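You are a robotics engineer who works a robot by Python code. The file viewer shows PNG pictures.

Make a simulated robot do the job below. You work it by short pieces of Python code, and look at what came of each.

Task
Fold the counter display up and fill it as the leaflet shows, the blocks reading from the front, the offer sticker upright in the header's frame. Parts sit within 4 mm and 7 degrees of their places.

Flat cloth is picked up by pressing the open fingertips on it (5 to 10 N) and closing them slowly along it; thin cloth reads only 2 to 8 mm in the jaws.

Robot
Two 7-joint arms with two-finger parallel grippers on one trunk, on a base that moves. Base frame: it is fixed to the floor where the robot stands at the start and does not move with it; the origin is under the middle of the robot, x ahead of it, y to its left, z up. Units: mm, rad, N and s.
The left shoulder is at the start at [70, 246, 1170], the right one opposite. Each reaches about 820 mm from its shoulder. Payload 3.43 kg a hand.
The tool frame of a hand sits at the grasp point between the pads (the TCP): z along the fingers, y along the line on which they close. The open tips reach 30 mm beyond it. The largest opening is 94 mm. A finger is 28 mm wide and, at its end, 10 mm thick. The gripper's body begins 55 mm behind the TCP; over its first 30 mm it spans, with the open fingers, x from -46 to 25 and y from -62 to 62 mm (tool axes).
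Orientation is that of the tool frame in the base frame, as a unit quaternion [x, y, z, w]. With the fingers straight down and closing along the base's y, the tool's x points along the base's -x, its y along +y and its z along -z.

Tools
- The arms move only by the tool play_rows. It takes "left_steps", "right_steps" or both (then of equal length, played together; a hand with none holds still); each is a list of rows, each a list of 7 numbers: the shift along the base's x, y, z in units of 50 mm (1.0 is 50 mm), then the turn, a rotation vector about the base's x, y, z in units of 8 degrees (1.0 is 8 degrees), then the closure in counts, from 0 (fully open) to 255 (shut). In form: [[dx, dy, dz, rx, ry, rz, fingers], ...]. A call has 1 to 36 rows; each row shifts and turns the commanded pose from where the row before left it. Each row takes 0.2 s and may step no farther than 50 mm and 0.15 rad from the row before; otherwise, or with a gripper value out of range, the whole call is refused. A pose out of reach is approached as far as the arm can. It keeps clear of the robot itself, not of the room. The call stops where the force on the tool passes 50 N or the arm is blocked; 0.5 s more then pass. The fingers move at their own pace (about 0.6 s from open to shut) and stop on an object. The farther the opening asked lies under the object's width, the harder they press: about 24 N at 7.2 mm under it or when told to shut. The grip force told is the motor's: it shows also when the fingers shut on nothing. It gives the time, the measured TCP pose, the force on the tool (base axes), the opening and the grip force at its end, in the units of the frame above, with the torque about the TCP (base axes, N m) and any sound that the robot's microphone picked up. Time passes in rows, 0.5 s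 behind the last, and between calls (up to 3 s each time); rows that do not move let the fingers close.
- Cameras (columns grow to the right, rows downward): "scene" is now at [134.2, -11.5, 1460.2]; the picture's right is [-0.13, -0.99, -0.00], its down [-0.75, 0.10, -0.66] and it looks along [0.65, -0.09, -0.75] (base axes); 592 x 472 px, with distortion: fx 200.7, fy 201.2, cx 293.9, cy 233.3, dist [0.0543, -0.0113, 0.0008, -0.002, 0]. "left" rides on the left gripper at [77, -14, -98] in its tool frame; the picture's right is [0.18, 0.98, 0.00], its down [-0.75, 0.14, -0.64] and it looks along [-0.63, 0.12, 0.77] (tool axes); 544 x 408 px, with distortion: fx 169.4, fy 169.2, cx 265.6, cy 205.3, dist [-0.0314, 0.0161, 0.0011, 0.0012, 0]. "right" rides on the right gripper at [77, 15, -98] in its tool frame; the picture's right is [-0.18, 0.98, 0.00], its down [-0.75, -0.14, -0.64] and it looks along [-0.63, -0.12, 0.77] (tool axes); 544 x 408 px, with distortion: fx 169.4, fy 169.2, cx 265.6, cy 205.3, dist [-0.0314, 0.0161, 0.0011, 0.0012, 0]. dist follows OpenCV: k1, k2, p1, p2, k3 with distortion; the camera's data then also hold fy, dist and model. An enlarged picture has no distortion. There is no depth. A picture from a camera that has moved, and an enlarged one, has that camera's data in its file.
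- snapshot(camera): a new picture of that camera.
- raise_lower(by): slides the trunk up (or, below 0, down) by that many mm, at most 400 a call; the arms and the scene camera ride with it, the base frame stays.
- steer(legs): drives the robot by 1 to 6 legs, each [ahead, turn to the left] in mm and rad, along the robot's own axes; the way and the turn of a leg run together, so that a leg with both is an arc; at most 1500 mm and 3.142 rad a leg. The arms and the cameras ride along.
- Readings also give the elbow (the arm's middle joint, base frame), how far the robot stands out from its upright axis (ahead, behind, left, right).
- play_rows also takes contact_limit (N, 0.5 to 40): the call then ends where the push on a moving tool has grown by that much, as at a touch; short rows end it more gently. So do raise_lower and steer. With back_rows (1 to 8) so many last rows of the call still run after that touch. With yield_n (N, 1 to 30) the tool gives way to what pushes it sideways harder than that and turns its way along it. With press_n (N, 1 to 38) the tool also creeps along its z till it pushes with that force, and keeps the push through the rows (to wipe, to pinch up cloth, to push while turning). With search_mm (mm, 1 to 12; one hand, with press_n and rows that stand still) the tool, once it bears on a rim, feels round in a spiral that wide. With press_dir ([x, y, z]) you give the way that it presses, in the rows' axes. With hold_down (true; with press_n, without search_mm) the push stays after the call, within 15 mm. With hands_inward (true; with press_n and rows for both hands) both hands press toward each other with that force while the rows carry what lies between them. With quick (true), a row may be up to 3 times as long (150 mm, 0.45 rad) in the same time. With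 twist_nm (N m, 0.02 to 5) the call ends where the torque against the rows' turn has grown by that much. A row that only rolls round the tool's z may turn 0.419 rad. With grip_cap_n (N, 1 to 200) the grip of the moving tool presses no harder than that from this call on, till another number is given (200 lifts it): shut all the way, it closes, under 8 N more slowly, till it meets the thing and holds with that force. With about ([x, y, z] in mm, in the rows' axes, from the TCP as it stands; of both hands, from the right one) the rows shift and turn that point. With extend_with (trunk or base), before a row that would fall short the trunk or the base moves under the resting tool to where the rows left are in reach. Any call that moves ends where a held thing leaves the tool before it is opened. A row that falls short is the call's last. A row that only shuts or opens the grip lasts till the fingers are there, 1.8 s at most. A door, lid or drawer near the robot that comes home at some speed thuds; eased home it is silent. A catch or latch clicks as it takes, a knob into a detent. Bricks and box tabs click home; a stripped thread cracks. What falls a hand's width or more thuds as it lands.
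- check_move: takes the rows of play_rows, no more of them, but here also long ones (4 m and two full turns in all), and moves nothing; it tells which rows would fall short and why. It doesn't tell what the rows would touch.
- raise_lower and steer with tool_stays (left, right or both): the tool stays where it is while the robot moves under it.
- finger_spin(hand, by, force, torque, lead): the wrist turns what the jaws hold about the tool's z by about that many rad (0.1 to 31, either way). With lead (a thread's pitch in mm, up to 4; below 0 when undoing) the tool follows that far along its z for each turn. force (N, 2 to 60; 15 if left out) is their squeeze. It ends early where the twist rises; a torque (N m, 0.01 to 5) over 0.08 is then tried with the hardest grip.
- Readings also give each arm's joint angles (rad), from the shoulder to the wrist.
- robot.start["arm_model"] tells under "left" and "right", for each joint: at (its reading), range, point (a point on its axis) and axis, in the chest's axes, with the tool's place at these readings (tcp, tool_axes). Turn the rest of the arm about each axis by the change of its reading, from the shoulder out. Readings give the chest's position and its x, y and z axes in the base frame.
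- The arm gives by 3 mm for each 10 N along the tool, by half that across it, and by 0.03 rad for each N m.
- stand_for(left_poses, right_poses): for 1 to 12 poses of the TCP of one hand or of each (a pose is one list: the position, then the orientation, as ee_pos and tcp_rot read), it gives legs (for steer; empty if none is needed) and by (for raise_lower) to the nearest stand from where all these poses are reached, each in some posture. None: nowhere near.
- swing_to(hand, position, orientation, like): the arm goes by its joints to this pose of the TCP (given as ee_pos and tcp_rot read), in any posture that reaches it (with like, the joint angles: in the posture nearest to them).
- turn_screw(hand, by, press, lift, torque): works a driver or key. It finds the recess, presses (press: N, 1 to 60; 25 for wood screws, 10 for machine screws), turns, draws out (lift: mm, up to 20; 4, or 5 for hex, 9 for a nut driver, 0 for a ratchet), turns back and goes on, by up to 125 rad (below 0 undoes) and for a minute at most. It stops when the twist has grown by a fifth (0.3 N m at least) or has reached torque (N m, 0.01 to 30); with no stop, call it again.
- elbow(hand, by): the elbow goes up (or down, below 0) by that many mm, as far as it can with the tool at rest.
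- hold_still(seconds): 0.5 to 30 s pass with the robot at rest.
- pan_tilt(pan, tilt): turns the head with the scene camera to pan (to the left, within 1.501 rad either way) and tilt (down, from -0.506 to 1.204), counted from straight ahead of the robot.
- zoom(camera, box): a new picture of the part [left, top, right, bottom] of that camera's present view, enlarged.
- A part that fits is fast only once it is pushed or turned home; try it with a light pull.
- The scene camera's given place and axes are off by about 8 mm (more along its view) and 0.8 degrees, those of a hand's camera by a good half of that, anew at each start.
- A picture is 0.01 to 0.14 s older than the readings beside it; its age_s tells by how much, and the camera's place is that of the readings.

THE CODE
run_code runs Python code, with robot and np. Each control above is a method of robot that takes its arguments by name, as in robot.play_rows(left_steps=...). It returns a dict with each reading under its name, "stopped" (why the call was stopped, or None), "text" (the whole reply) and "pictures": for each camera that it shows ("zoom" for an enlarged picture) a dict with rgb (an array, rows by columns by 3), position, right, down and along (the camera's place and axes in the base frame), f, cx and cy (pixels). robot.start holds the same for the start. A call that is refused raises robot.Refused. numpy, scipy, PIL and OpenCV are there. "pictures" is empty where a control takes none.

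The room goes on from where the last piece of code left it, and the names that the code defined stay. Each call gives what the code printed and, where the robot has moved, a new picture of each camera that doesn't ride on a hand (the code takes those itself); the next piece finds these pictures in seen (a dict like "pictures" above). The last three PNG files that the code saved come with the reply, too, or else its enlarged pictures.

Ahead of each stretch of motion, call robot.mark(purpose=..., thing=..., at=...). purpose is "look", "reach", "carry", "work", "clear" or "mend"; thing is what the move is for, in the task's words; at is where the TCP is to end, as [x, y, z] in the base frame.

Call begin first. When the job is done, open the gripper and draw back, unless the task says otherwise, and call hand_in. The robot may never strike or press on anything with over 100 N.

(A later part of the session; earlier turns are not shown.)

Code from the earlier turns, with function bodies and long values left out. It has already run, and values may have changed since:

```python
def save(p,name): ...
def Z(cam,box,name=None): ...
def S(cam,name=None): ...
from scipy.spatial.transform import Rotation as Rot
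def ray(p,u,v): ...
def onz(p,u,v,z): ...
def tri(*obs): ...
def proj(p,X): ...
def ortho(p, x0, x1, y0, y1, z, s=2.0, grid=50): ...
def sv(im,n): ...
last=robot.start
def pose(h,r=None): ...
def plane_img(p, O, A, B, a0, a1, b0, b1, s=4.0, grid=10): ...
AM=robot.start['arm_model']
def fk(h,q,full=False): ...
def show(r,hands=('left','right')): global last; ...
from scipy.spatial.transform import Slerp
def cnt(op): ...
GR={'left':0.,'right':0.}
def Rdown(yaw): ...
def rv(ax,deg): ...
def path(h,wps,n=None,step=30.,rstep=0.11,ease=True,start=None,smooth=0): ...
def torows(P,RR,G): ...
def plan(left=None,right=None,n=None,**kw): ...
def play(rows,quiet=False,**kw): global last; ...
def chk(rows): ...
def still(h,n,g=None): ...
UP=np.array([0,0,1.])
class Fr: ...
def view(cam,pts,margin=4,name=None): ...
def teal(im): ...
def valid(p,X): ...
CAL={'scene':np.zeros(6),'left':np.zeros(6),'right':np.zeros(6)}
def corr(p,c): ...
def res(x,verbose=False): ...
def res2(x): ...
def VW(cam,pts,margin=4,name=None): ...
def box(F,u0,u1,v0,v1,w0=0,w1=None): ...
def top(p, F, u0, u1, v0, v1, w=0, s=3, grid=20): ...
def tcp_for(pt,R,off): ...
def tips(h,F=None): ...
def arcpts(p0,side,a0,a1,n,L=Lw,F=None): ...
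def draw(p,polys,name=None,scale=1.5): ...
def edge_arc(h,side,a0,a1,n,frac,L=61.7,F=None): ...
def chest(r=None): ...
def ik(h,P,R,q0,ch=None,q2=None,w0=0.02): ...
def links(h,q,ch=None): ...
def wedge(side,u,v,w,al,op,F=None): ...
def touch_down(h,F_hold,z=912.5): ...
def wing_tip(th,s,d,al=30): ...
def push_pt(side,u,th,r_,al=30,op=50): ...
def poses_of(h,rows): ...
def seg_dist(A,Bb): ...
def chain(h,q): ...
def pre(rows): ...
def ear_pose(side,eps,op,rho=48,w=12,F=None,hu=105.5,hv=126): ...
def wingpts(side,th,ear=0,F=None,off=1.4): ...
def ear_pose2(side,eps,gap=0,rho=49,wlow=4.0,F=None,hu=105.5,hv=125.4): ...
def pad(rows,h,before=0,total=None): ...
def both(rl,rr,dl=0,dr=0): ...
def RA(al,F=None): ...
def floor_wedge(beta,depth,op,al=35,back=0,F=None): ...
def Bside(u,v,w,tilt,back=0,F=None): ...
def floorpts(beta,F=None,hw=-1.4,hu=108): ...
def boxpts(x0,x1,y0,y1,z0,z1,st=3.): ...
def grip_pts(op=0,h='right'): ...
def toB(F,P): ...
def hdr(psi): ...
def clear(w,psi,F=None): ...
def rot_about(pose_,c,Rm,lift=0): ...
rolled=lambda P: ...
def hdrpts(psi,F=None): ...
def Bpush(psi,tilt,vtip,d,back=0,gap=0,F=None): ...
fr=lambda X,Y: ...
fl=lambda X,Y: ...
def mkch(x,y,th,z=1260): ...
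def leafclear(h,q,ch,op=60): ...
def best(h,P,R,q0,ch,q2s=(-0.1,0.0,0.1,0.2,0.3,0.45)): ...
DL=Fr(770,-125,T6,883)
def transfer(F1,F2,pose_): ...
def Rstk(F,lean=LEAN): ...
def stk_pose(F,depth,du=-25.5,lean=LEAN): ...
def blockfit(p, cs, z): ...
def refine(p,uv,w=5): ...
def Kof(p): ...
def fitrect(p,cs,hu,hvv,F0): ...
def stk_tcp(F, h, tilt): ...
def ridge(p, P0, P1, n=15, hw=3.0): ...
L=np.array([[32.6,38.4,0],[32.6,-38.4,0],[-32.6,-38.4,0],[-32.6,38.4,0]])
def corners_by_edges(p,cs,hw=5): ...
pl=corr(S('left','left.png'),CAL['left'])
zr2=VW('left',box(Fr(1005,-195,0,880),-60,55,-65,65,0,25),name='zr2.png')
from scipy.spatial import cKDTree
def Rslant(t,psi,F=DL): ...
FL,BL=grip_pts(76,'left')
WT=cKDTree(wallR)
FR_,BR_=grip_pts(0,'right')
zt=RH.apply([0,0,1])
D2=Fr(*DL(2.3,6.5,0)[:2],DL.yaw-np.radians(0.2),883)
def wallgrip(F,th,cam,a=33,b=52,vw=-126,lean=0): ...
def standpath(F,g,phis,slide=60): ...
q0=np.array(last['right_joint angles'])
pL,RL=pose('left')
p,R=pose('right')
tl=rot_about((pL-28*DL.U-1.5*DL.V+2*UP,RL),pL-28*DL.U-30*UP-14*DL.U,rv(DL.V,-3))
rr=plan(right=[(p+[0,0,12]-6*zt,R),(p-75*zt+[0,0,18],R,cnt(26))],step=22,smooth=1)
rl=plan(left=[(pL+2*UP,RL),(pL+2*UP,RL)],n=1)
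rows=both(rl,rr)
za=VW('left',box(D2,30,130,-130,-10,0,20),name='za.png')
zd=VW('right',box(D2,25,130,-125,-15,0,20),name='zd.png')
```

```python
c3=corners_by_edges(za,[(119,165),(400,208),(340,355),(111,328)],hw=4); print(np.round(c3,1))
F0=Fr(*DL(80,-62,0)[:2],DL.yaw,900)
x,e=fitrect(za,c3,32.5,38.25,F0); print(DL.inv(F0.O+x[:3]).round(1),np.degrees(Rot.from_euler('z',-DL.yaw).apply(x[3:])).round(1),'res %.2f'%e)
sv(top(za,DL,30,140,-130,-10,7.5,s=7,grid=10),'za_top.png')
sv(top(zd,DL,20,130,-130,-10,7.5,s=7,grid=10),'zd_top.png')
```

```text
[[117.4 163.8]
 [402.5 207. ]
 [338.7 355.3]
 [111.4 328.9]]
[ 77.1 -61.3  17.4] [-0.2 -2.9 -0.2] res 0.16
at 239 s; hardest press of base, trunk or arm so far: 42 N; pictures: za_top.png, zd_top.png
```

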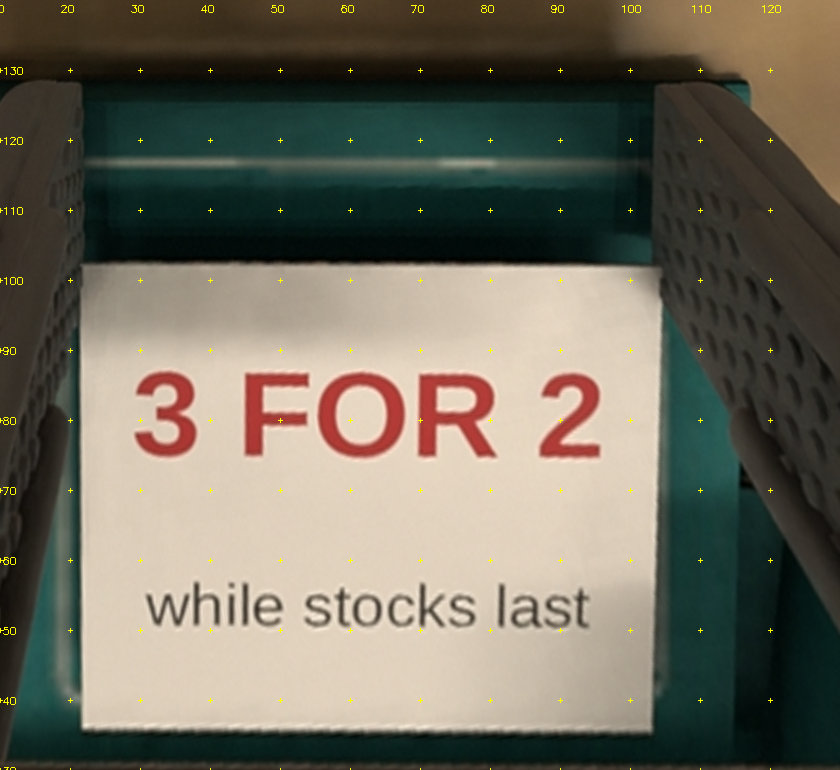

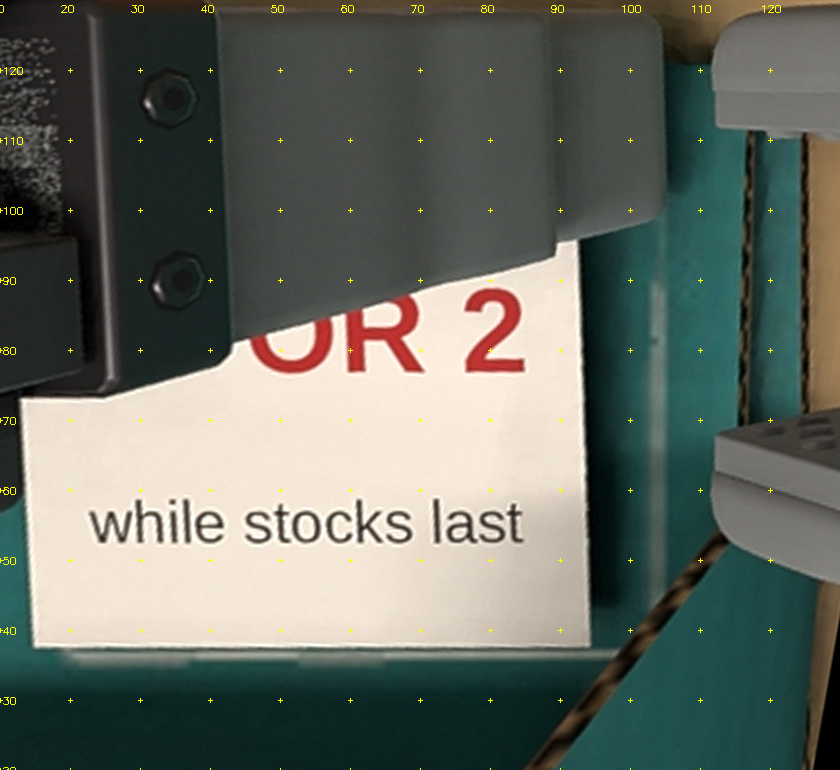

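```python
d=(1.5*DL.U-0.5*DL.V)/50
r=play({'left_steps':[[d[0],d[1],-3/50,0,0,0,255],[0,0,-2/50,0,0,0,255],[0,0,-1.3/50,0,0,0,255]]},contact_limit=2.5,quiet=True); print(r['stopped'],r['left_ee_pos'])
zA=VW('left',box(D2,30,130,-130,-10,0,20))
c3=corners_by_edges(zA,proj(zA,DL(78.6,-61.8,11.1)+(rv(DL.V,-3)*Rot.from_euler('z',DL.yaw)).apply(L)),hw=7)
x,e=fitrect(zA,c3,32.5,38.25,F0); cc=DL.inv(F0.O+x[:3]); print(cc.round(1),np.degrees(Rot.from_euler('z',-DL.yaw).apply(x[3:])).round(1),'res %.2f'%e)
if abs(cc[0]-78.6)<1.6 and abs(cc[1]+61.8)<1.6:
    g=cnt(86)
    r=play({'left_steps':[[0,0,0,0,0,0,g],[0,0,0,0,0,0,g],[0,0,6/50,0,0,0,g],[0,0,10/50,0,0,0,g]]})
    za=VW('left',box(D2,30,130,-130,-10,0,20),name='za.png')
    sv(top(za,DL,30,140,-130,-10,7.7,s=7,grid=10),'za_top.png')
```

```text
stopped in row 3 (left hand): the force on the tool changed by as much as was asked; the commanded pose now lies on the row's line, as far along as the tool got [890.9, -175.6, 920.2]
[ 78.5 -62.5  11.7] [-0.1 -2.8  0. ] res 0.17
t 242.2 stopped: None
left [ 891.2 -175.   939.9] F [-0.4  1.2 -0.5] T [-0.01, 0.01, 0.03] open 86.1 g 0.1 q [1.71, -0.09, 0.92, 1.09, -0.81, -1.23, -1.65]
right [ 890.  -298.2  968.5] F [0.1 0.3 0.3] T [0.01, 0.01, -0.01] open 25.6 g 0.0 q [1.73, 0.68, 0.75, 1.3, 0.32, -1.16, 1.46]
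  >> left joints allow a turn about the tool's z of: [1.396, -2.967]
  >> hardest press of base, trunk or arm so far: 42 N
  >> stops so far: 2, the hardest at 81 N
at 242 s; hardest press of base, trunk or arm so far: 42 N; pictures: scene, za.png, za_top.png
```

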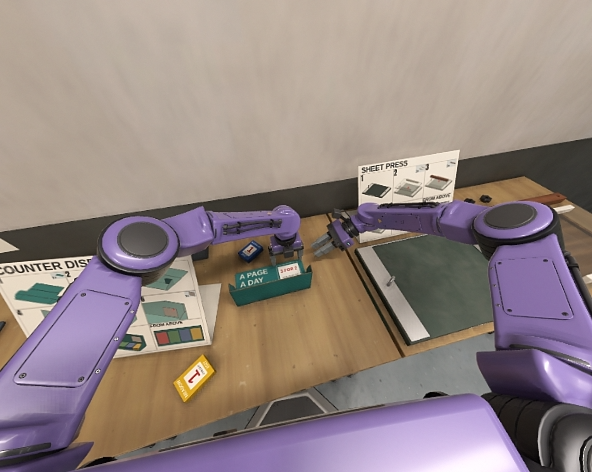

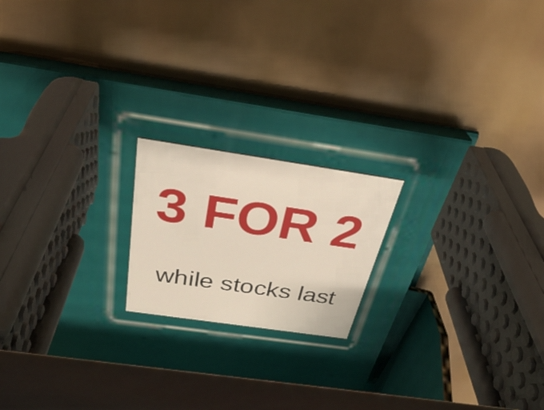

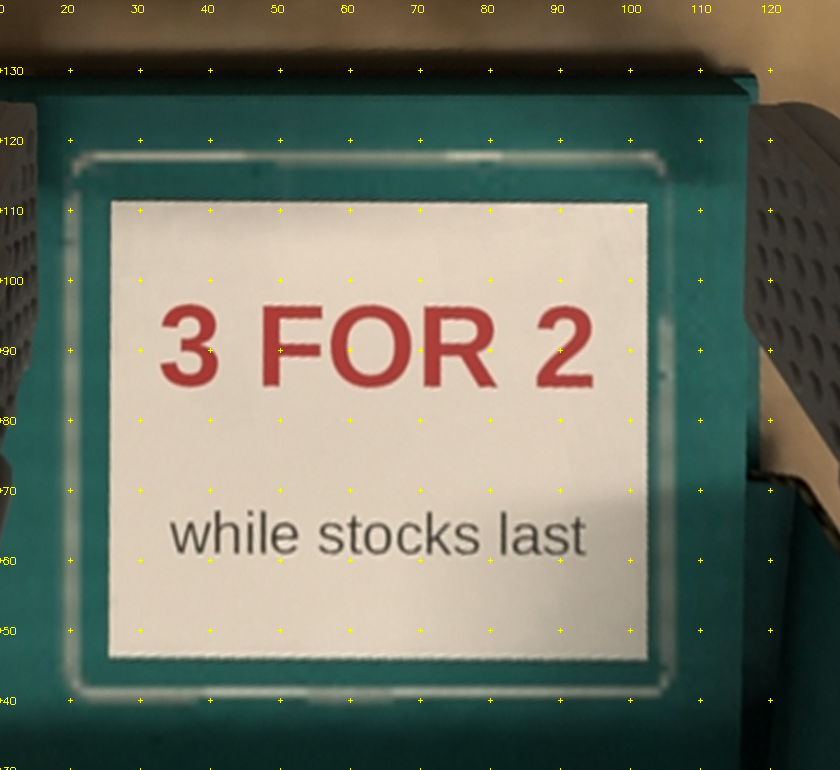

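```python
SC=Fr(*DL(78.6,-64.1,0)[:2],DL.yaw,890.7)
robot.mark(purpose='work',thing='offer sticker (press it on)',at=[float(x) for x in SC(0,0,30)])
Rv=Rdown(DL.yaw-np.pi)
rows=plan(left=[(SC(0,0,48),Rv,cnt(20))],n=4,ease=False); 
for w in rows['left_steps']: w[6]=cnt(20)
rows['left_steps']+=[[0,0,-7/50,0,0,0,cnt(20)],[0,0,-7/50,0,0,0,cnt(20)]]
r=play(rows,grip_cap_n=200); tips('left',DL)
if abs(r['left_opening']-20)<2:
    r=play(still('left',10),press_n=12); print(r['left_mean force'])
za=VW('left',box(D2,30,130,-130,-10,0,20),name='za.png')
sv(top(za,DL,30,140,-130,-10,7.4,s=7,grid=10),'za_top.png')
```

```text
t 243.9 stopped: None
left [ 856.9 -181.1  924.1] F [-0.4 -0.8  0. ] T [0.01, 0.0, 0.01] open 19.7 g 0.0 q [1.72, -0.09, 0.9, 1.18, -0.79, -1.21, -1.6]
right [ 890.1 -298.2  968.5] F [-0.5 -0.4  0.4] T [0.02, -0.03, 0.03] open 25.6 g 0.0 q [1.73, 0.68, 0.75, 1.3, 0.32, -1.16, 1.46]
  >> left joints allow a turn about the tool's z of: [1.571, -2.793]
  >> hardest press of base, trunk or arm so far: 42 N
  >> stops so far: 2, the hardest at 81 N
 finger 1 [[94.5, -74.6, 11.0], [66.5, -74.6, 11.1], [94.5, -84.6, 11.0], [66.5, -84.6, 11.0]]
 finger -1 [[94.5, -54.9, 11.1], [66.5, -54.9, 11.2], [94.5, -44.9, 11.2], [66.5, -44.9, 11.2]]
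t 246.1 stopped: None
left [ 856.9 -180.8  919.3] F [-0.3  1.1 12.8] T [0.03, 0.01, -0.02] open 19.6 g 0.1 q [1.71, -0.1, 0.9, 1.17, -0.79, -1.2, -1.61]
right [ 890.2 -298.5  968.9] F [ 0.1 -0.6  0.7] T [0.01, 0.03, 0.02] open 25.6 g 0.1 q [1.73, 0.68, 0.75, 1.3, 0.32, -1.16, 1.46]
  >> left joints allow a turn about the tool's z of: [1.571, -2.618]
  >> hardest press of base, trunk or arm so far: 42 N
  >> stops so far: 2, the hardest at 81 N
[-1.02, 1.06, 10.01]
at 246 s; hardest press of base, trunk or arm so far: 42 N; pictures: scene, za.png, za_top.png
```

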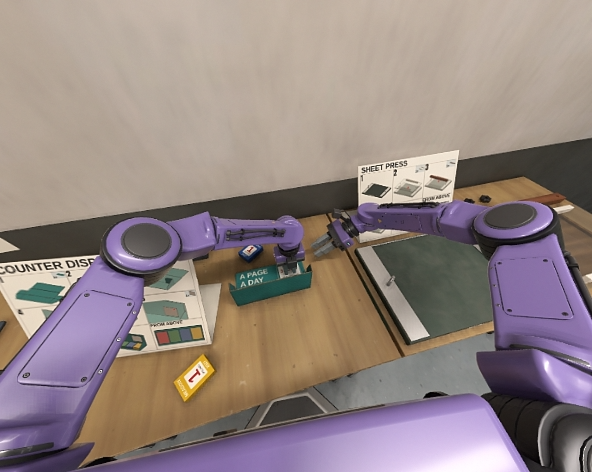

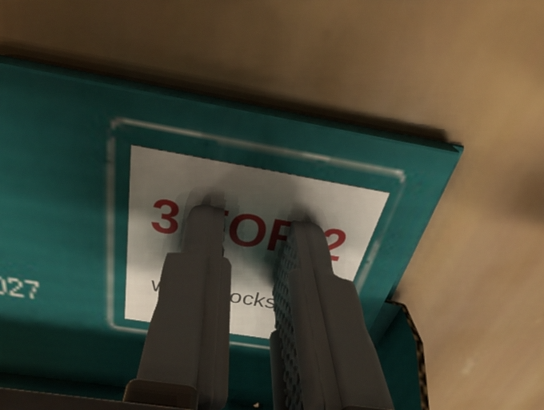

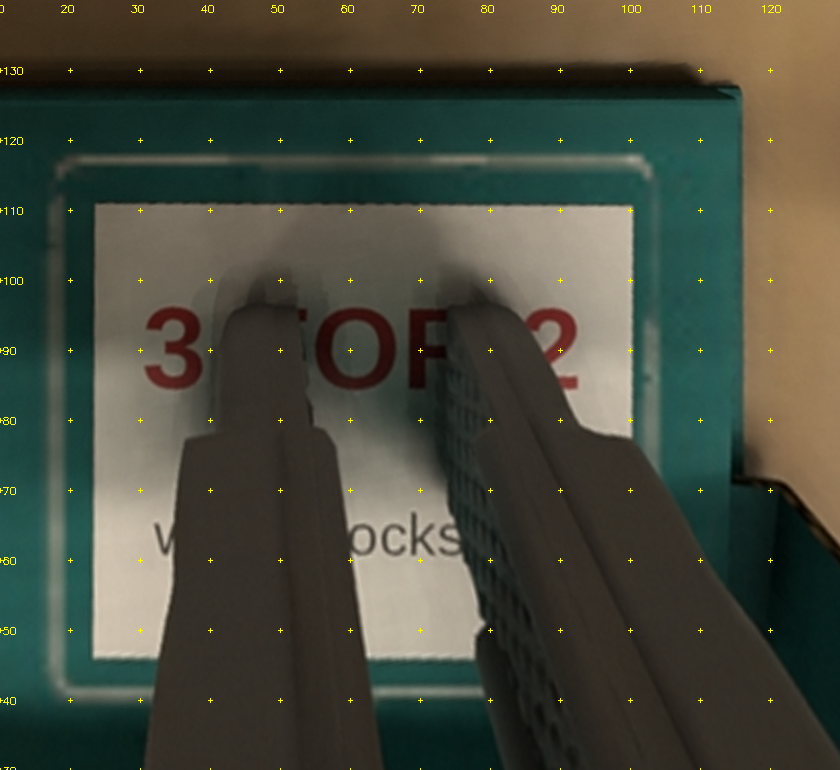

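```python
zy=VW('scene',box(Fr(605,110,0,880),-65,65,-65,65,0,25),name='zy.png')
zr3=VW('right',box(Fr(1000,-200,0,880),-60,60,-60,60,0,25),name='zr3.png')
save(zr2,'zr2.png')
```

```text
at 246 s; hardest press of base, trunk or arm so far: 42 N; pictures: zy.png, zr3.png, zr2.png
```

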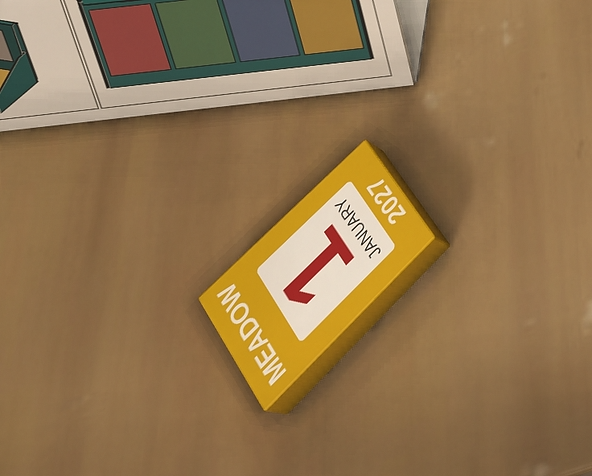

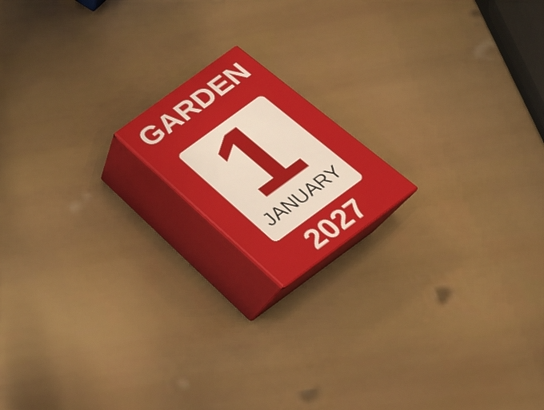

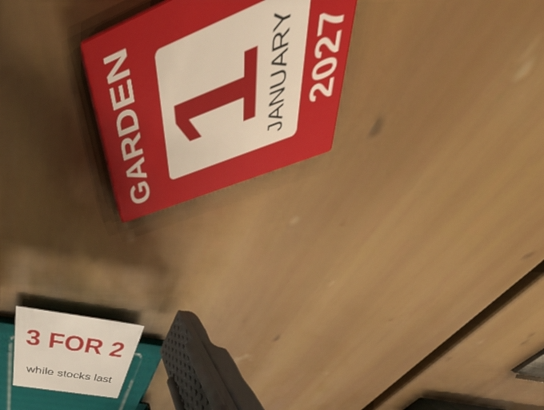

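```python
cy,yy=blockfit(zy,[(265,411),(199,299),(365,140),(437,238)],902.5)
cr_,yr=blockfit(zr3,[(114,135),(237,46),(417,188),(283,288)],902.5)
print(onz(zr3,102,179,880.2),onz(zr3,114,135,902.5),onz(zr3,251,320,880.2),onz(zr3,283,288,902.5))
BK={'yellow':Fr(cy[0],cy[1],yy,880.2),'red':Fr(cr_[0],cr_[1],yr,880.2),'blue':Fr(969.5,-45.3,np.radians(-47.5),880.2),'green':Fr(972.3,315.3,np.radians(2.6),880.2)}
DS=Fr(*D2(60,0,0)[:2],D2.yaw,883)
VS={'red':91.5,'green':30.5,'blue':-30.5,'yellow':-91.5}
def bgrip(F,side,h=4,lean=0):
    # closing along the block's length; side=+1: camera on the block's left (+v), -1: on its right; lean about the closing axis
    R=Rdown(F.yaw-side*np.pi/2); R=rv(F.U,lean)*R
    return F(0,0,h+9)-R.apply([0,0,21]),R
print(Rdown(-np.pi/2).apply([1,0,0]))
def slot(n,u=-71.5): return Fr(*DS(u,VS[n],0)[:2],DS.yaw,883)
def sols(h,P,R,ch,q2s=(-0.15,-0.05,0.1,0.3,0.6,0.9)):
    out=[]
    base=np.array([2.0,0.3,0.7,1.5,-0.3,-1.3,0.]) 
    for q2 in q2s:
        bestq=None
        for q7 in(-2,0,2):
            q0=base.copy(); q0[6]=q7; q0[1]=q2
            q,e=ik(h,P,R,q0,ch,q2=q2)
            if e<1 and abs(q[1]-q2)<0.03 and q[5]<0: bestq=q;break
        if bestq is not None:
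            c,C=ch; L_=(C@fk(h,bestq,True)[2].T).T+c
            out.append((q2,bestq.round(2).tolist(),leafclear(h,bestq,ch,88),L_[3].round(0).tolist()))
    return out
ch=chest()
for n,h in(('yellow','left'),('blue','left'),('red','right'),('blue','right')):
    for side in(1,-1):
        print(n,h,side)
        for tag,F in(('pick',BK[n]),('place',slot(n))):
            for s_ in sols(h,*bgrip(F,side),ch): print('   ',tag,s_)
```

```text
z 902.5 c [586.1  99.4 902.5] L 79.7 W 55.7 yaw 128.8 129.4
z 902.5 c [1014.6 -188.1  902.5] L 79.6 W 55.9 yaw 124.7 124.9
[ 969.08 -172.02  880.2 ] [ 968.92 -171.37  902.5 ] [1014.06 -236.81  880.2 ] [1014.45 -236.76  902.5 ]
[-0.  1.  0.]
yellow left 1
    place (-0.15, [1.81, -0.15, 0.88, 1.45, -0.88, -1.07, 0.2], (110, 174), [692.0, 52.0, 1302.0])
    place (-0.05, [1.67, -0.05, 1.04, 1.45, -1.04, -1.25, 0.31], (81, 174), [701.0, 77.0, 1266.0])
    place (0.1, [1.2, 0.09, 1.55, 1.45, -1.37, -1.78, 0.48], (39, 173), [685.0, 113.0, 1149.0])
yellow left -1
    place (-0.15, [1.81, -0.15, 0.88, 1.45, -0.88, -1.07, -2.94], (110, 228), [692.0, 52.0, 1302.0])
    place (-0.05, [1.66, -0.05, 1.04, 1.45, -1.05, -1.25, -2.83], (81, 228), [701.0, 77.0, 1266.0])
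    place (0.1, [1.2, 0.08, 1.55, 1.45, -1.38, -1.78, -2.66], (39, 227), [685.0, 113.0, 1148.0])
blue left 1
    pick (-0.15, [1.72, -0.15, 0.32, 0.79, -0.05, -1.14, -1.67], (18, 138), [699.0, 65.0, 1270.0])
    pick (-0.05, [1.68, -0.05, 0.56, 0.79, -0.34, -1.2, -1.55], (6, 138), [703.0, 87.0, 1259.0])
    pick (0.1, [1.52, 0.1, 1.05, 0.79, -0.83, -1.39, -1.36], (-20, 138), [703.0, 120.0, 1224.0])
    place (-0.15, [2.03, -0.15, 0.67, 1.66, -0.73, -0.78, 0.02], (115, 113), [678.0, 56.0, 1358.0])
    place (-0.05, [1.94, -0.05, 0.76, 1.66, -0.89, -0.9, 0.14], (99, 113), [690.0, 83.0, 1338.0])
    place (0.1, [1.77, 0.1, 0.95, 1.66, -1.09, -1.13, 0.29], (70, 113), [702.0, 122.0, 1294.0])
    place (0.3, [1.22, 0.29, 1.52, 1.66, -1.38, -1.75, 0.48], (30, 113), [683.0, 173.0, 1155.0])
blue left -1
    pick (-0.15, [1.72, -0.15, 0.32, 0.79, -0.05, -1.14, 1.47], (18, 137), [699.0, 65.0, 1270.0])
    pick (-0.05, [1.68, -0.05, 0.56, 0.79, -0.34, -1.2, 1.59], (6, 137), [703.0, 87.0, 1259.0])
    pick (0.1, [1.52, 0.1, 1.05, 0.79, -0.83, -1.39, 1.78], (-20, 137), [703.0, 120.0, 1224.0])
    place (-0.05, [1.94, -0.05, 0.76, 1.66, -0.89, -0.9, -3.0], (99, 167), [690.0, 83.0, 1338.0])
    place (0.1, [1.77, 0.1, 0.95, 1.66, -1.09, -1.13, -2.85], (70, 167), [702.0, 122.0, 1294.0])
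    place (0.3, [1.21, 0.29, 1.53, 1.66, -1.38, -1.76, -2.66], (30, 167), [682.0, 173.0, 1153.0])
red right 1
    place (-0.05, [1.55, -0.05, 1.17, 1.45, -1.15, -1.39, -2.93], (53, 2), [695.0, -333.0, 1236.0])
red right -1
    place (-0.15, [1.73, -0.15, 0.98, 1.45, -0.98, -1.16, 0.1], (53, 46), [690.0, -307.0, 1284.0])
    place (-0.05, [1.55, -0.05, 1.17, 1.45, -1.15, -1.38, 0.21], (53, 46), [695.0, -333.0, 1236.0])
blue right 1
    place (-0.15, [2.12, -0.15, 0.55, 1.76, -0.64, -0.64, 2.77], (170, 113), [663.0, -316.0, 1381.0])
    place (-0.05, [2.05, -0.05, 0.63, 1.76, -0.81, -0.74, 2.91], (170, 113), [674.0, -343.0, 1367.0])
    place (0.3, [0.69, 0.3, 2.09, 1.76, -1.54, -2.31, -2.86], (170, 113), [598.0, -435.0, 1043.0])
blue right -1
    place (-0.15, [2.12, -0.15, 0.55, 1.76, -0.64, -0.64, -0.37], (170, 167), [663.0, -316.0, 1381.0])
    place (-0.05, [2.05, -0.05, 0.63, 1.76, -0.81, -0.74, -0.23], (170, 167), [674.0, -343.0, 1367.0])
    place (0.1, [1.93, 0.1, 0.77, 1.76, -1.01, -0.92, -0.06], (170, 167), [686.0, -383.0, 1336.0])
    place (0.3, [1.67, 0.3, 1.05, 1.76, -1.22, -1.26, 0.1], (170, 167), [691.0, -436.0, 1267.0])
at 246 s; hardest press of base, trunk or arm so far: 42 N; pictures: none, as the robot has not moved
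```

```python
def summ(h,P,R,ch,q2s=(-0.1,0.05,0.2,0.4,0.6,0.9)):
    return [(s_[0],s_[1][3],s_[1][6],s_[2],s_[3][2]) for s_ in sols(h,P,R,ch,q2s)]
for th in(0.35,0.45):
    ch=mkch(342,-125,th,1259); print('== heading',th)
    for n,h,tags in(('blue','right',('pick','place')),('red','right',('pick','place')),('yellow','left',('pick',))):
        for side in(1,-1):
            for tag in tags: print(n,side,tag,summ(h,*bgrip(BK[n] if tag=='pick' else slot(n),side),ch))
for th in(-0.45,-0.6):
    ch=mkch(342,-125,th,1259); print('== heading',th)
    for n,h,tags in(('yellow','left',('place',)),('green','left',('pick','place'))):
        for side in(1,-1):
            for tag in tags: print(n,side,tag,summ(h,*bgrip(BK[n] if tag=='pick' else slot(n),side),ch))
```

```text
== heading 0.35
blue 1 pick [(-0.1, 0.98, -2.98, (132, 138), 1303.0), (0.05, 0.98, -2.79, (140, 138), 1291.0), (0.2, 0.98, -2.61, (146, 138), 1264.0)]
blue 1 place [(-0.1, 2.11, 2.48, (170, 113), 1429.0), (0.05, 2.11, 2.95, (170, 113), 1423.0), (0.4, 2.11, -2.95, (170, 113), 1381.0), (0.6, 2.11, -2.86, (170, 113), 1340.0), (0.9, 2.11, -2.78, (170, 113), 1233.0)]
blue -1 pick [(-0.1, 0.98, 0.16, (132, 137), 1303.0), (0.05, 0.98, 0.35, (140, 137), 1291.0), (0.2, 0.98, 0.53, (146, 137), 1265.0)]
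blue -1 place [(-0.1, 2.11, -0.66, (170, 167), 1429.0), (0.05, 2.11, -0.19, (170, 167), 1423.0), (0.2, 2.11, 0.04, (170, 167), 1409.0), (0.4, 2.11, 0.19, (170, 167), 1381.0), (0.6, 2.11, 0.28, (170, 167), 1340.0), (0.9, 2.11, 0.36, (170, 167), 1233.0)]
red 1 pick [(-0.1, 1.1, -0.29, (231, 281), 1313.0), (0.05, 1.1, -0.13, (248, 281), 1320.0), (0.2, 1.1, 0.06, (262, 281), 1316.0), (0.4, 1.1, 0.31, (274, 281), 1296.0), (0.6, 1.1, 0.53, (280, 281), 1248.0)]
red 1 place [(0.05, 1.84, -2.96, (53, 2), 1370.0), (0.2, 1.84, -2.82, (53, 2), 1337.0), (0.4, 1.84, -2.68, (53, 2), 1268.0)]
red -1 pick [(-0.1, 1.1, 2.85, (231, 281), 1313.0), (0.05, 1.1, 3.0, (248, 281), 1320.0), (0.4, 1.1, -2.83, (274, 281), 1296.0), (0.6, 1.1, -2.61, (280, 281), 1248.0)]
red -1 place [(-0.1, 1.84, -0.02, (53, 46), 1391.0), (0.05, 1.84, 0.18, (53, 46), 1370.0), (0.2, 1.84, 0.32, (53, 46), 1337.0), (0.4, 1.84, 0.46, (53, 46), 1268.0)]
yellow 1 pick [(-0.1, 2.32, 2.29, (136, 40), 1430.0), (0.05, 2.32, 2.32, (136, 40), 1417.0), (0.2, 2.32, 2.33, (136, 40), 1397.0), (0.4, 2.32, 2.34, (136, 40), 1360.0), (0.6, 2.32, 2.34, (136, 40), 1309.0), (0.9, 2.32, 2.34, (136, 40), 1156.0)]
yellow -1 pick [(-0.1, 2.32, -0.86, (136, 41), 1430.0), (0.05, 2.32, -0.83, (136, 41), 1417.0), (0.2, 2.32, -0.81, (136, 41), 1397.0), (0.4, 2.32, -0.81, (136, 41), 1360.0), (0.6, 2.32, -0.8, (136, 41), 1309.0), (0.9, 2.32, -0.8, (136, 41), 1156.0)]
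== heading 0.45
blue 1 pick [(0.05, 1.17, -2.95, (136, 138), 1326.0), (0.2, 1.17, -2.76, (143, 138), 1312.0), (0.4, 1.17, -2.52, (149, 138), 1274.0)]
blue 1 place [(-0.1, 2.2, 2.08, (170, 113), 1435.0), (0.05, 2.2, 2.91, (170, 113), 1432.0), (0.4, 2.2, -2.9, (170, 113), 1402.0), (0.6, 2.2, -2.83, (170, 113), 1370.0), (0.9, 2.2, -2.77, (170, 113), 1298.0)]
blue -1 pick [(-0.1, 1.17, -0.0, (126, 137), 1329.0), (0.05, 1.17, 0.19, (136, 137), 1326.0), (0.2, 1.17, 0.38, (143, 137), 1312.0), (0.4, 1.17, 0.62, (149, 137), 1275.0)]
blue -1 place [(-0.1, 2.2, -1.07, (170, 167), 1435.0), (0.05, 2.2, -0.23, (170, 167), 1432.0), (0.2, 2.2, 0.08, (170, 167), 1423.0), (0.4, 2.2, 0.24, (170, 167), 1402.0), (0.6, 2.2, 0.31, (170, 167), 1370.0), (0.9, 2.2, 0.37, (170, 167), 1298.0)]
red 1 pick [(-0.1, 1.25, -0.47, (214, 281), 1323.0), (0.05, 1.25, -0.32, (236, 281), 1336.0), (0.2, 1.25, -0.12, (253, 281), 1340.0), (0.4, 1.25, 0.15, (268, 281), 1331.0), (0.6, 1.25, 0.39, (277, 281), 1306.0)]
red 1 place [(0.05, 1.94, -2.98, (53, 2), 1393.0), (0.2, 1.94, -2.82, (53, 2), 1369.0), (0.4, 1.94, -2.69, (53, 2), 1321.0), (0.6, 1.94, -2.59, (53, 2), 1239.0)]
red -1 pick [(-0.1, 1.25, 2.67, (214, 281), 1323.0), (0.05, 1.25, 2.83, (236, 281), 1336.0), (0.2, 1.25, 3.0, (252, 281), 1340.0), (0.4, 1.25, -2.99, (269, 281), 1331.0), (0.6, 1.25, -2.76, (277, 281), 1305.0)]
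red -1 place [(-0.1, 1.94, -0.09, (53, 46), 1408.0), (0.05, 1.94, 0.16, (53, 46), 1393.0), (0.2, 1.94, 0.32, (53, 46), 1369.0), (0.4, 1.94, 0.45, (53, 46), 1321.0), (0.6, 1.94, 0.56, (53, 46), 1239.0)]
yellow 1 pick [(-0.1, 2.24, 2.06, (136, 40), 1422.0), (0.05, 2.24, 2.16, (136, 40), 1404.0), (0.2, 2.24, 2.21, (136, 40), 1379.0), (0.4, 2.24, 2.25, (136, 40), 1333.0), (0.6, 2.24, 2.27, (136, 40), 1266.0)]
yellow -1 pick [(-0.1, 2.24, -1.08, (136, 41), 1422.0), (0.05, 2.24, -0.98, (136, 41), 1404.0), (0.2, 2.24, -0.93, (136, 41), 1380.0), (0.4, 2.24, -0.89, (136, 41), 1333.0), (0.6, 2.24, -0.87, (136, 41), 1267.0)]
== heading -0.45
yellow 1 place [(-0.1, 1.92, -0.05, (193, 174), 1410.0), (0.05, 1.92, 0.23, (173, 174), 1397.0), (0.2, 1.92, 0.41, (149, 174), 1376.0), (0.4, 1.92, 0.56, (105, 174), 1333.0), (0.6, 1.92, 0.67, (41, 174), 1265.0)]
yellow -1 place [(0.05, 1.92, -2.91, (173, 228), 1397.0), (0.2, 1.92, -2.73, (149, 228), 1376.0), (0.4, 1.92, -2.58, (105, 228), 1333.0), (0.6, 1.92, -2.47, (41, 228), 1264.0)]
green 1 pick [(0.4, 1.22, -2.24, (25, 82), 1269.0), (0.6, 1.22, -2.13, (36, 82), 1318.0), (0.9, 1.22, -1.74, (28, 82), 1336.0)]
green 1 place [(-0.1, 2.24, -1.04, (111, 53), 1437.0), (0.05, 2.24, 0.03, (107, 53), 1435.0), (0.2, 2.24, 0.33, (97, 53), 1427.0), (0.4, 2.24, 0.47, (81, 53), 1406.0), (0.6, 2.24, 0.53, (60, 53), 1376.0), (0.9, 2.24, 0.58, (26, 53), 1309.0)]
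green -1 pick [(0.4, 1.22, 0.9, (25, 78), 1269.0), (0.6, 1.22, 1.01, (36, 78), 1318.0), (0.9, 1.22, 1.4, (28, 78), 1336.0)]
green -1 place [(-0.1, 2.24, 2.11, (111, 107), 1437.0), (0.2, 2.24, -2.81, (97, 107), 1427.0), (0.4, 2.24, -2.67, (81, 107), 1406.0), (0.6, 2.24, -2.61, (60, 107), 1376.0), (0.9, 2.24, -2.56, (26, 107), 1309.0)]
== heading -0.6
yellow 1 place [(-0.1, 2.07, -0.31, (212, 174), 1426.0), (0.05, 2.07, 0.15, (198, 174), 1420.0), (0.2, 2.07, 0.4, (181, 174), 1407.0), (0.4, 2.07, 0.58, (150, 174), 1379.0), (0.6, 2.07, 0.68, (110, 174), 1338.0), (0.9, 2.07, 0.78, (8, 174), 1227.0)]
yellow -1 place [(-0.1, 2.07, 2.83, (212, 228), 1426.0), (0.05, 2.07, -2.99, (198, 228), 1420.0), (0.2, 2.07, -2.74, (180, 228), 1407.0), (0.4, 2.07, -2.57, (150, 228), 1379.0), (0.6, 2.07, -2.47, (109, 228), 1338.0), (0.9, 2.07, -2.36, (7, 228), 1226.0)]
green 1 pick [(0.4, 1.28, -2.11, (-39, 82), 1148.0), (0.6, 1.28, -2.35, (38, 82), 1274.0), (0.9, 1.28, -2.08, (43, 82), 1339.0)]
green 1 place [(-0.1, 2.36, -2.5, (111, 53), 1439.0), (0.2, 2.36, 0.69, (108, 53), 1439.0), (0.4, 2.36, 0.66, (94, 53), 1427.0), (0.6, 2.36, 0.65, (77, 53), 1405.0), (0.9, 2.36, 0.64, (46, 53), 1356.0)]
green -1 pick [(0.4, 1.28, 1.03, (-39, 78), 1148.0), (0.6, 1.28, 0.79, (38, 78), 1275.0), (0.9, 1.28, 1.06, (43, 78), 1339.0)]
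green -1 place [(-0.1, 2.36, 0.65, (111, 107), 1439.0), (0.05, 2.36, -1.58, (111, 107), 1442.0), (0.2, 2.36, -2.44, (108, 107), 1439.0), (0.4, 2.36, -2.48, (94, 107), 1427.0), (0.6, 2.36, -2.5, (77, 107), 1405.0), (0.9, 2.36, -2.51, (46, 107), 1356.0)]
at 246 s; hardest press of base, trunk or arm so far: 42 N; pictures: none, as the robot has not moved
```

```python
TH1=0.55
yg=bgrip(BK['yellow'],-1)
Rpark=rv(UP,-np.degrees(TH1+0.016))*yg[1]
pL,RL=pose('left')
rl=plan(left=[(pL+[0,0,22],RL,GR['left']),(pL+[-5,25,130],Slerp([0,1],Rot.concatenate([RL,Rpark]))(0.15),GR['left']),(np.array([700,-10,1075]),Rpark,cnt(92))],step=30,smooth=1)
pre(rl); q=np.array(last['left_joint angles'])
for p_,R_ in poses_of('left',rl):
    q,e=ik('left',p_,R_,q); G=np.array([DL.inv(x) for x in p_+R_.apply(np.vstack([FL[::9],BL[::3]]))])
    print(p_.round(0),q.round(2),leafclear('left',q,chest(),76),links('left',q)[3].round(0),'wall %.0f'%WT.query(p_+R_.apply(np.vstack([grip_pts(20,'left')[0],BL])))[0].min())
for th in np.linspace(0,TH1,5): print(th,leafclear('left',q,mkch(342,-125,th,1259),92))
zw=VW('right',box(D2,-10,80,-140,-115,0,110),name='zw.png')
zw2=VW('scene',box(D2,-10,80,-145,-110,0,110),name='zw2.png')
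```

```text
left qend [ 2.39  0.63  0.84  2.29 -0.81 -1.24 -1.37] q2min -0.09 err 0.0 elbow [ 600.  270. 1420.]
min arm-arm axis distance 162 rows 14
CHECK: every row is in reach
[ 857. -180.  932.] [ 1.73 -0.09  0.91  1.18 -0.77 -1.22 -1.6 ] (75, 203) [ 699.   68. 1282.] wall 7
[ 856. -178.  952.] [ 1.78 -0.07  0.92  1.22 -0.75 -1.24 -1.59] (83, 198) [ 698.   75. 1296.] wall 20
[ 855. -172.  978.] [ 1.84 -0.03  0.94  1.28 -0.72 -1.27 -1.57] (93, 190) [ 696.   84. 1313.] wall 43
[ 854. -166. 1005.] [ 1.9   0.01  0.96  1.33 -0.69 -1.31 -1.56] (106, 181) [ 693.   95. 1331.] wall 55
[ 851. -158. 1030.] [ 1.96  0.05  0.98  1.38 -0.66 -1.34 -1.55] (119, 172) [ 689.  106. 1348.] wall 61
[ 841. -146. 1047.] [ 2.01  0.1   0.98  1.47 -0.65 -1.35 -1.53] (127, 158) [ 683.  122. 1363.] wall 60
[ 824. -129. 1054.] [ 2.07  0.17  0.97  1.59 -0.67 -1.32 -1.5 ] (129, 138) [ 677.  142. 1377.] wall 52
[ 803. -109. 1058.] [ 2.12  0.24  0.96  1.72 -0.69 -1.29 -1.47] (129, 116) [ 668.  164. 1388.] wall 44
[ 783.  -90. 1061.] [ 2.17  0.31  0.94  1.85 -0.72 -1.26 -1.45] (128, 95) [ 658.  185. 1398.] wall 44
[ 763.  -70. 1064.] [ 2.22  0.39  0.92  1.96 -0.75 -1.25 -1.43] (127, 77) [ 647.  205. 1406.] wall 47
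[ 743.  -51. 1068.] [ 2.27  0.46  0.9   2.07 -0.77 -1.23 -1.4 ] (127, 63) [ 633.  226. 1413.] wall 51
[ 724.  -33. 1071.] [ 2.32  0.53  0.87  2.17 -0.79 -1.23 -1.39] (129, 52) [ 620.  246. 1417.] wall 60
[ 709.  -19. 1073.] [ 2.36  0.59  0.85  2.24 -0.8  -1.23 -1.37] (131, 40) [ 608.  261. 1419.] wall 68
[ 700.  -10. 1075.] [ 2.39  0.63  0.84  2.29 -0.81 -1.24 -1.37] (134, 36) [ 600.  270. 1420.] wall 74
0.0 (136, 35)
0.1375 (137, 38)
0.275 (156, 67)
0.41250000000000003 (184, 88)
0.55 (218, 119)
at 246 s; hardest press of base, trunk or arm so far: 42 N; pictures: scene, zw.png, zw2.png
```

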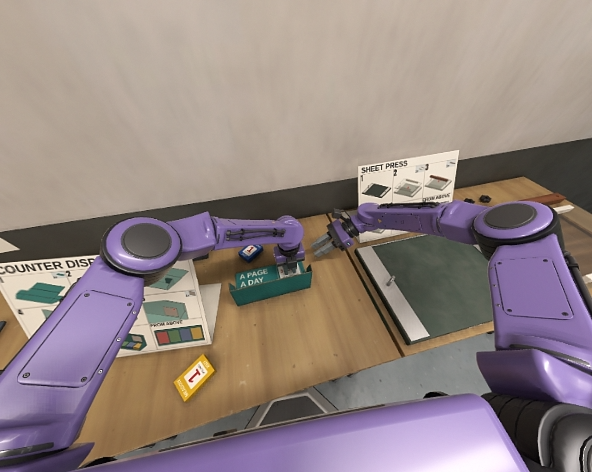

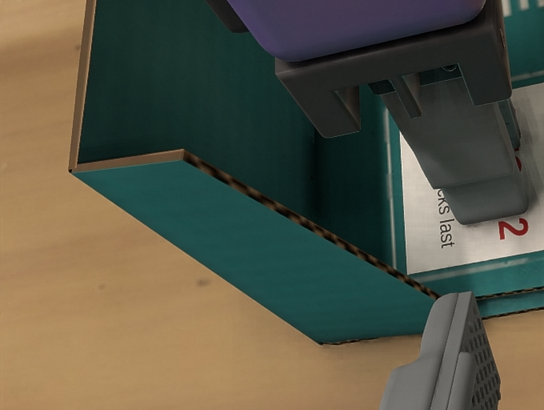

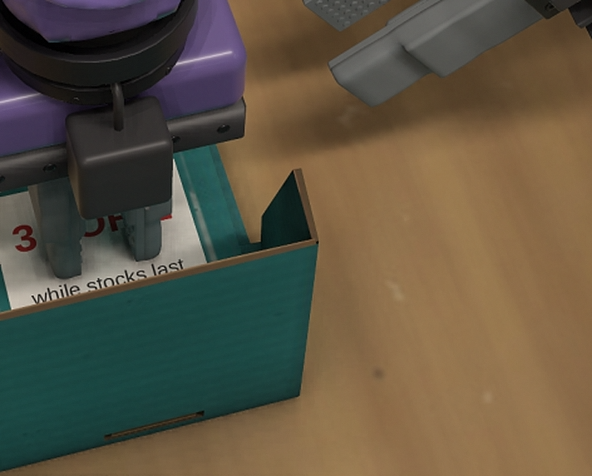

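```python
for nm,p_,pts in(('right',zw,[(78,164),(183,150),(78,172),(186,161),(77,165),(94,0)]),('scene',zw2,[(311,240),(294,170),(318,240),(301,169),(311,240),(150,281)])):
    P=np.array([D2.inv(onz(p_,*c,990)) for c in pts]); print(nm,P[:,:2].round(1).tolist(),[np.degrees(np.arctan2(*(P[i+1]-P[i])[1::-1])).round(1) for i in(0,2,4)])
print(D2.inv(onz(zw,322,344,883)),D2.inv(onz(zw2,300,395,883)))
```

```text
right [[1.6, -124.3], [28.2, -126.6], [1.8, -126.6], [29.1, -129.7], [1.4, -124.6], [0.7, -75.3]] [np.float64(-4.9), np.float64(-6.7), np.float64(90.8)]
scene [[0.2, -125.1], [27.0, -127.8], [-0.4, -127.3], [26.8, -130.2], [0.2, -125.1], [-1.0, -70.9]] [np.float64(-5.8), np.float64(-6.1), np.float64(91.3)]
[   1.74 -126.79    0.  ] [  -1.52 -127.08    0.  ]
at 246 s; hardest press of base, trunk or arm so far: 42 N; pictures: none, as the robot has not moved
```

```python
D2=Fr(*D2(1.2,0,0)[:2],D2.yaw+np.radians(0.6),883)
GW=wallgrip(D2,53,'near',a=36,b=52,vw=-125.6,lean=6.4); zg=GW[1].apply([0,0,1])
p,R=pose('right'); Rm=Slerp([0,1],Rot.concatenate([R,GW[1]]))(0.6)
rr=plan(right=[(GW[0]-60*zg+[0,-28,22],Rm,cnt(26)),(GW[0]-58*zg,GW[1],cnt(26)),(GW[0]-40*zg,GW[1],cnt(26))],step=25,rstep=0.125,smooth=1)
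rows=both(rl,rr,0,5); pre(rows)
wall2=np.array([D2(u,-125.6-0.11*u,w) for w in np.arange(0,108,3) for u in np.arange(0,(67 if w<28 else 67-(w-28)*38/79)+1,3)]+[D2(-1,v,w) for v in np.arange(-125,125,4) for w in np.arange(0,108,4)])
W2=cKDTree(wall2); F26,_=grip_pts(26,'right'); redT=cKDTree(np.array([BK['red'](u,v,22) for u in np.linspace(-40,40,9) for v in np.linspace(-28,28,7)]))
for (p_,R_),(pl_,Rl_) in list(zip(poses_of('right',rows),poses_of('left',rows)))[4:]:
    G=p_+R_.apply(np.vstack([F26[::3],BR_])); print(p_.round(0),'wall %.0f red %.0f left %.0f'%(W2.query(G)[0].min(),redT.query(G)[0].min(),cKDTree(pl_+Rl_.apply(BL)).query(G)[0].min()))
```

```text
left qend [ 2.39  0.63  0.84  2.29 -0.81 -1.24 -1.37] q2min -0.09 err 0.0 elbow [ 600.  270. 1420.]
right qend [ 1.69  0.08  0.8   0.81  0.12 -2.12  1.2 ] q2min 0.07 err 0.0 elbow [ 698. -378. 1267.]
min arm-arm axis distance 163 rows 20
CHECK: every row is in reach
[ 890. -298.  969.] wall 40 red 115 left 99
[ 889. -297.  973.] wall 39 red 116 left 110
[ 888. -294.  978.] wall 39 red 118 left 126
[ 886. -291.  986.] wall 38 red 122 left 144
[ 885. -287.  994.] wall 39 red 126 left 163
[ 883. -283. 1002.] wall 39 red 131 left 182
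[ 881. -280. 1010.] wall 40 red 136 left 200
[ 879. -276. 1018.] wall 41 red 140 left 215
[ 878. -272. 1024.] wall 42 red 144 left 225
[ 877. -267. 1025.] wall 41 red 143 left 227
[ 877. -262. 1021.] wall 38 red 139 left 217
[ 876. -256. 1016.] wall 35 red 134 left 207
[ 876. -251. 1012.] wall 33 red 129 left 197
[ 874. -246. 1006.] wall 30 red 124 left 188
[ 870. -243.  998.] wall 24 red 117 left 183
[ 865. -243.  991.] wall 18 red 111 left 180
at 246 s; hardest press of base, trunk or arm so far: 42 N; pictures: scene
```

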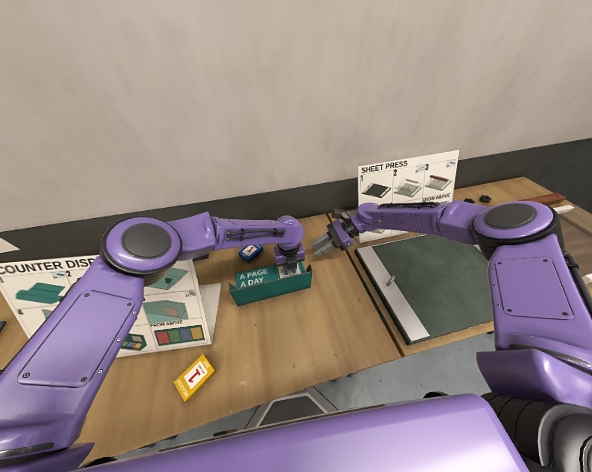

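```python
robot.mark(purpose='reach',thing='counter display (side wall)',at=[float(x) for x in GW[0]])
r=play(rows)
tips('right',D2)
pr=corr(S('right','right.png'),CAL['right'])
zw=VW('right',box(D2,-10,120,-150,-20,0,110),name='zw.png')
draw(zw,[[D2(0,-125.6,107),D2(29,-128.8,107),D2(66,-133,28),D2(66,-133,0),D2(0,-125.6,0)]],'zwd.png')
```

```text
t 251.4 stopped: None
left [ 699.2   -8.6 1070.8] F [-0.7 -0.1  0.4] T [-0.01, 0.02, 0.02] open 91.7 g 0.0 q [2.39, 0.64, 0.82, 2.3, -0.82, -1.22, -1.39]
right [ 866.6 -243.6  991.7] F [0.3 1.  0. ] T [-0.01, -0.02, 0.01] open 25.6 g 0.2 q [1.7, 0.08, 0.79, 0.82, 0.13, -2.12, 1.2]
  >> left joints allow a turn about the tool's z of: [1.92, -5.585]
  >> right joints allow a turn about the tool's z of: [2.094, -4.887]
  >> hardest press of base, trunk or arm so far: 42 N
  >> stops so far: 2, the hardest at 81 N
 finger 1 [[51.6, -119.1, 93.2], [73.7, -121.7, 76.3], [52.7, -109.2, 93.2], [74.9, -111.7, 76.3]]
 finger -1 [[48.7, -144.6, 93.3], [70.8, -147.1, 76.4], [47.6, -154.5, 93.3], [69.7, -157.0, 76.4]]
at 251 s; hardest press of base, trunk or arm so far: 42 N; pictures: scene, right.png, zw.png, zwd.png
```

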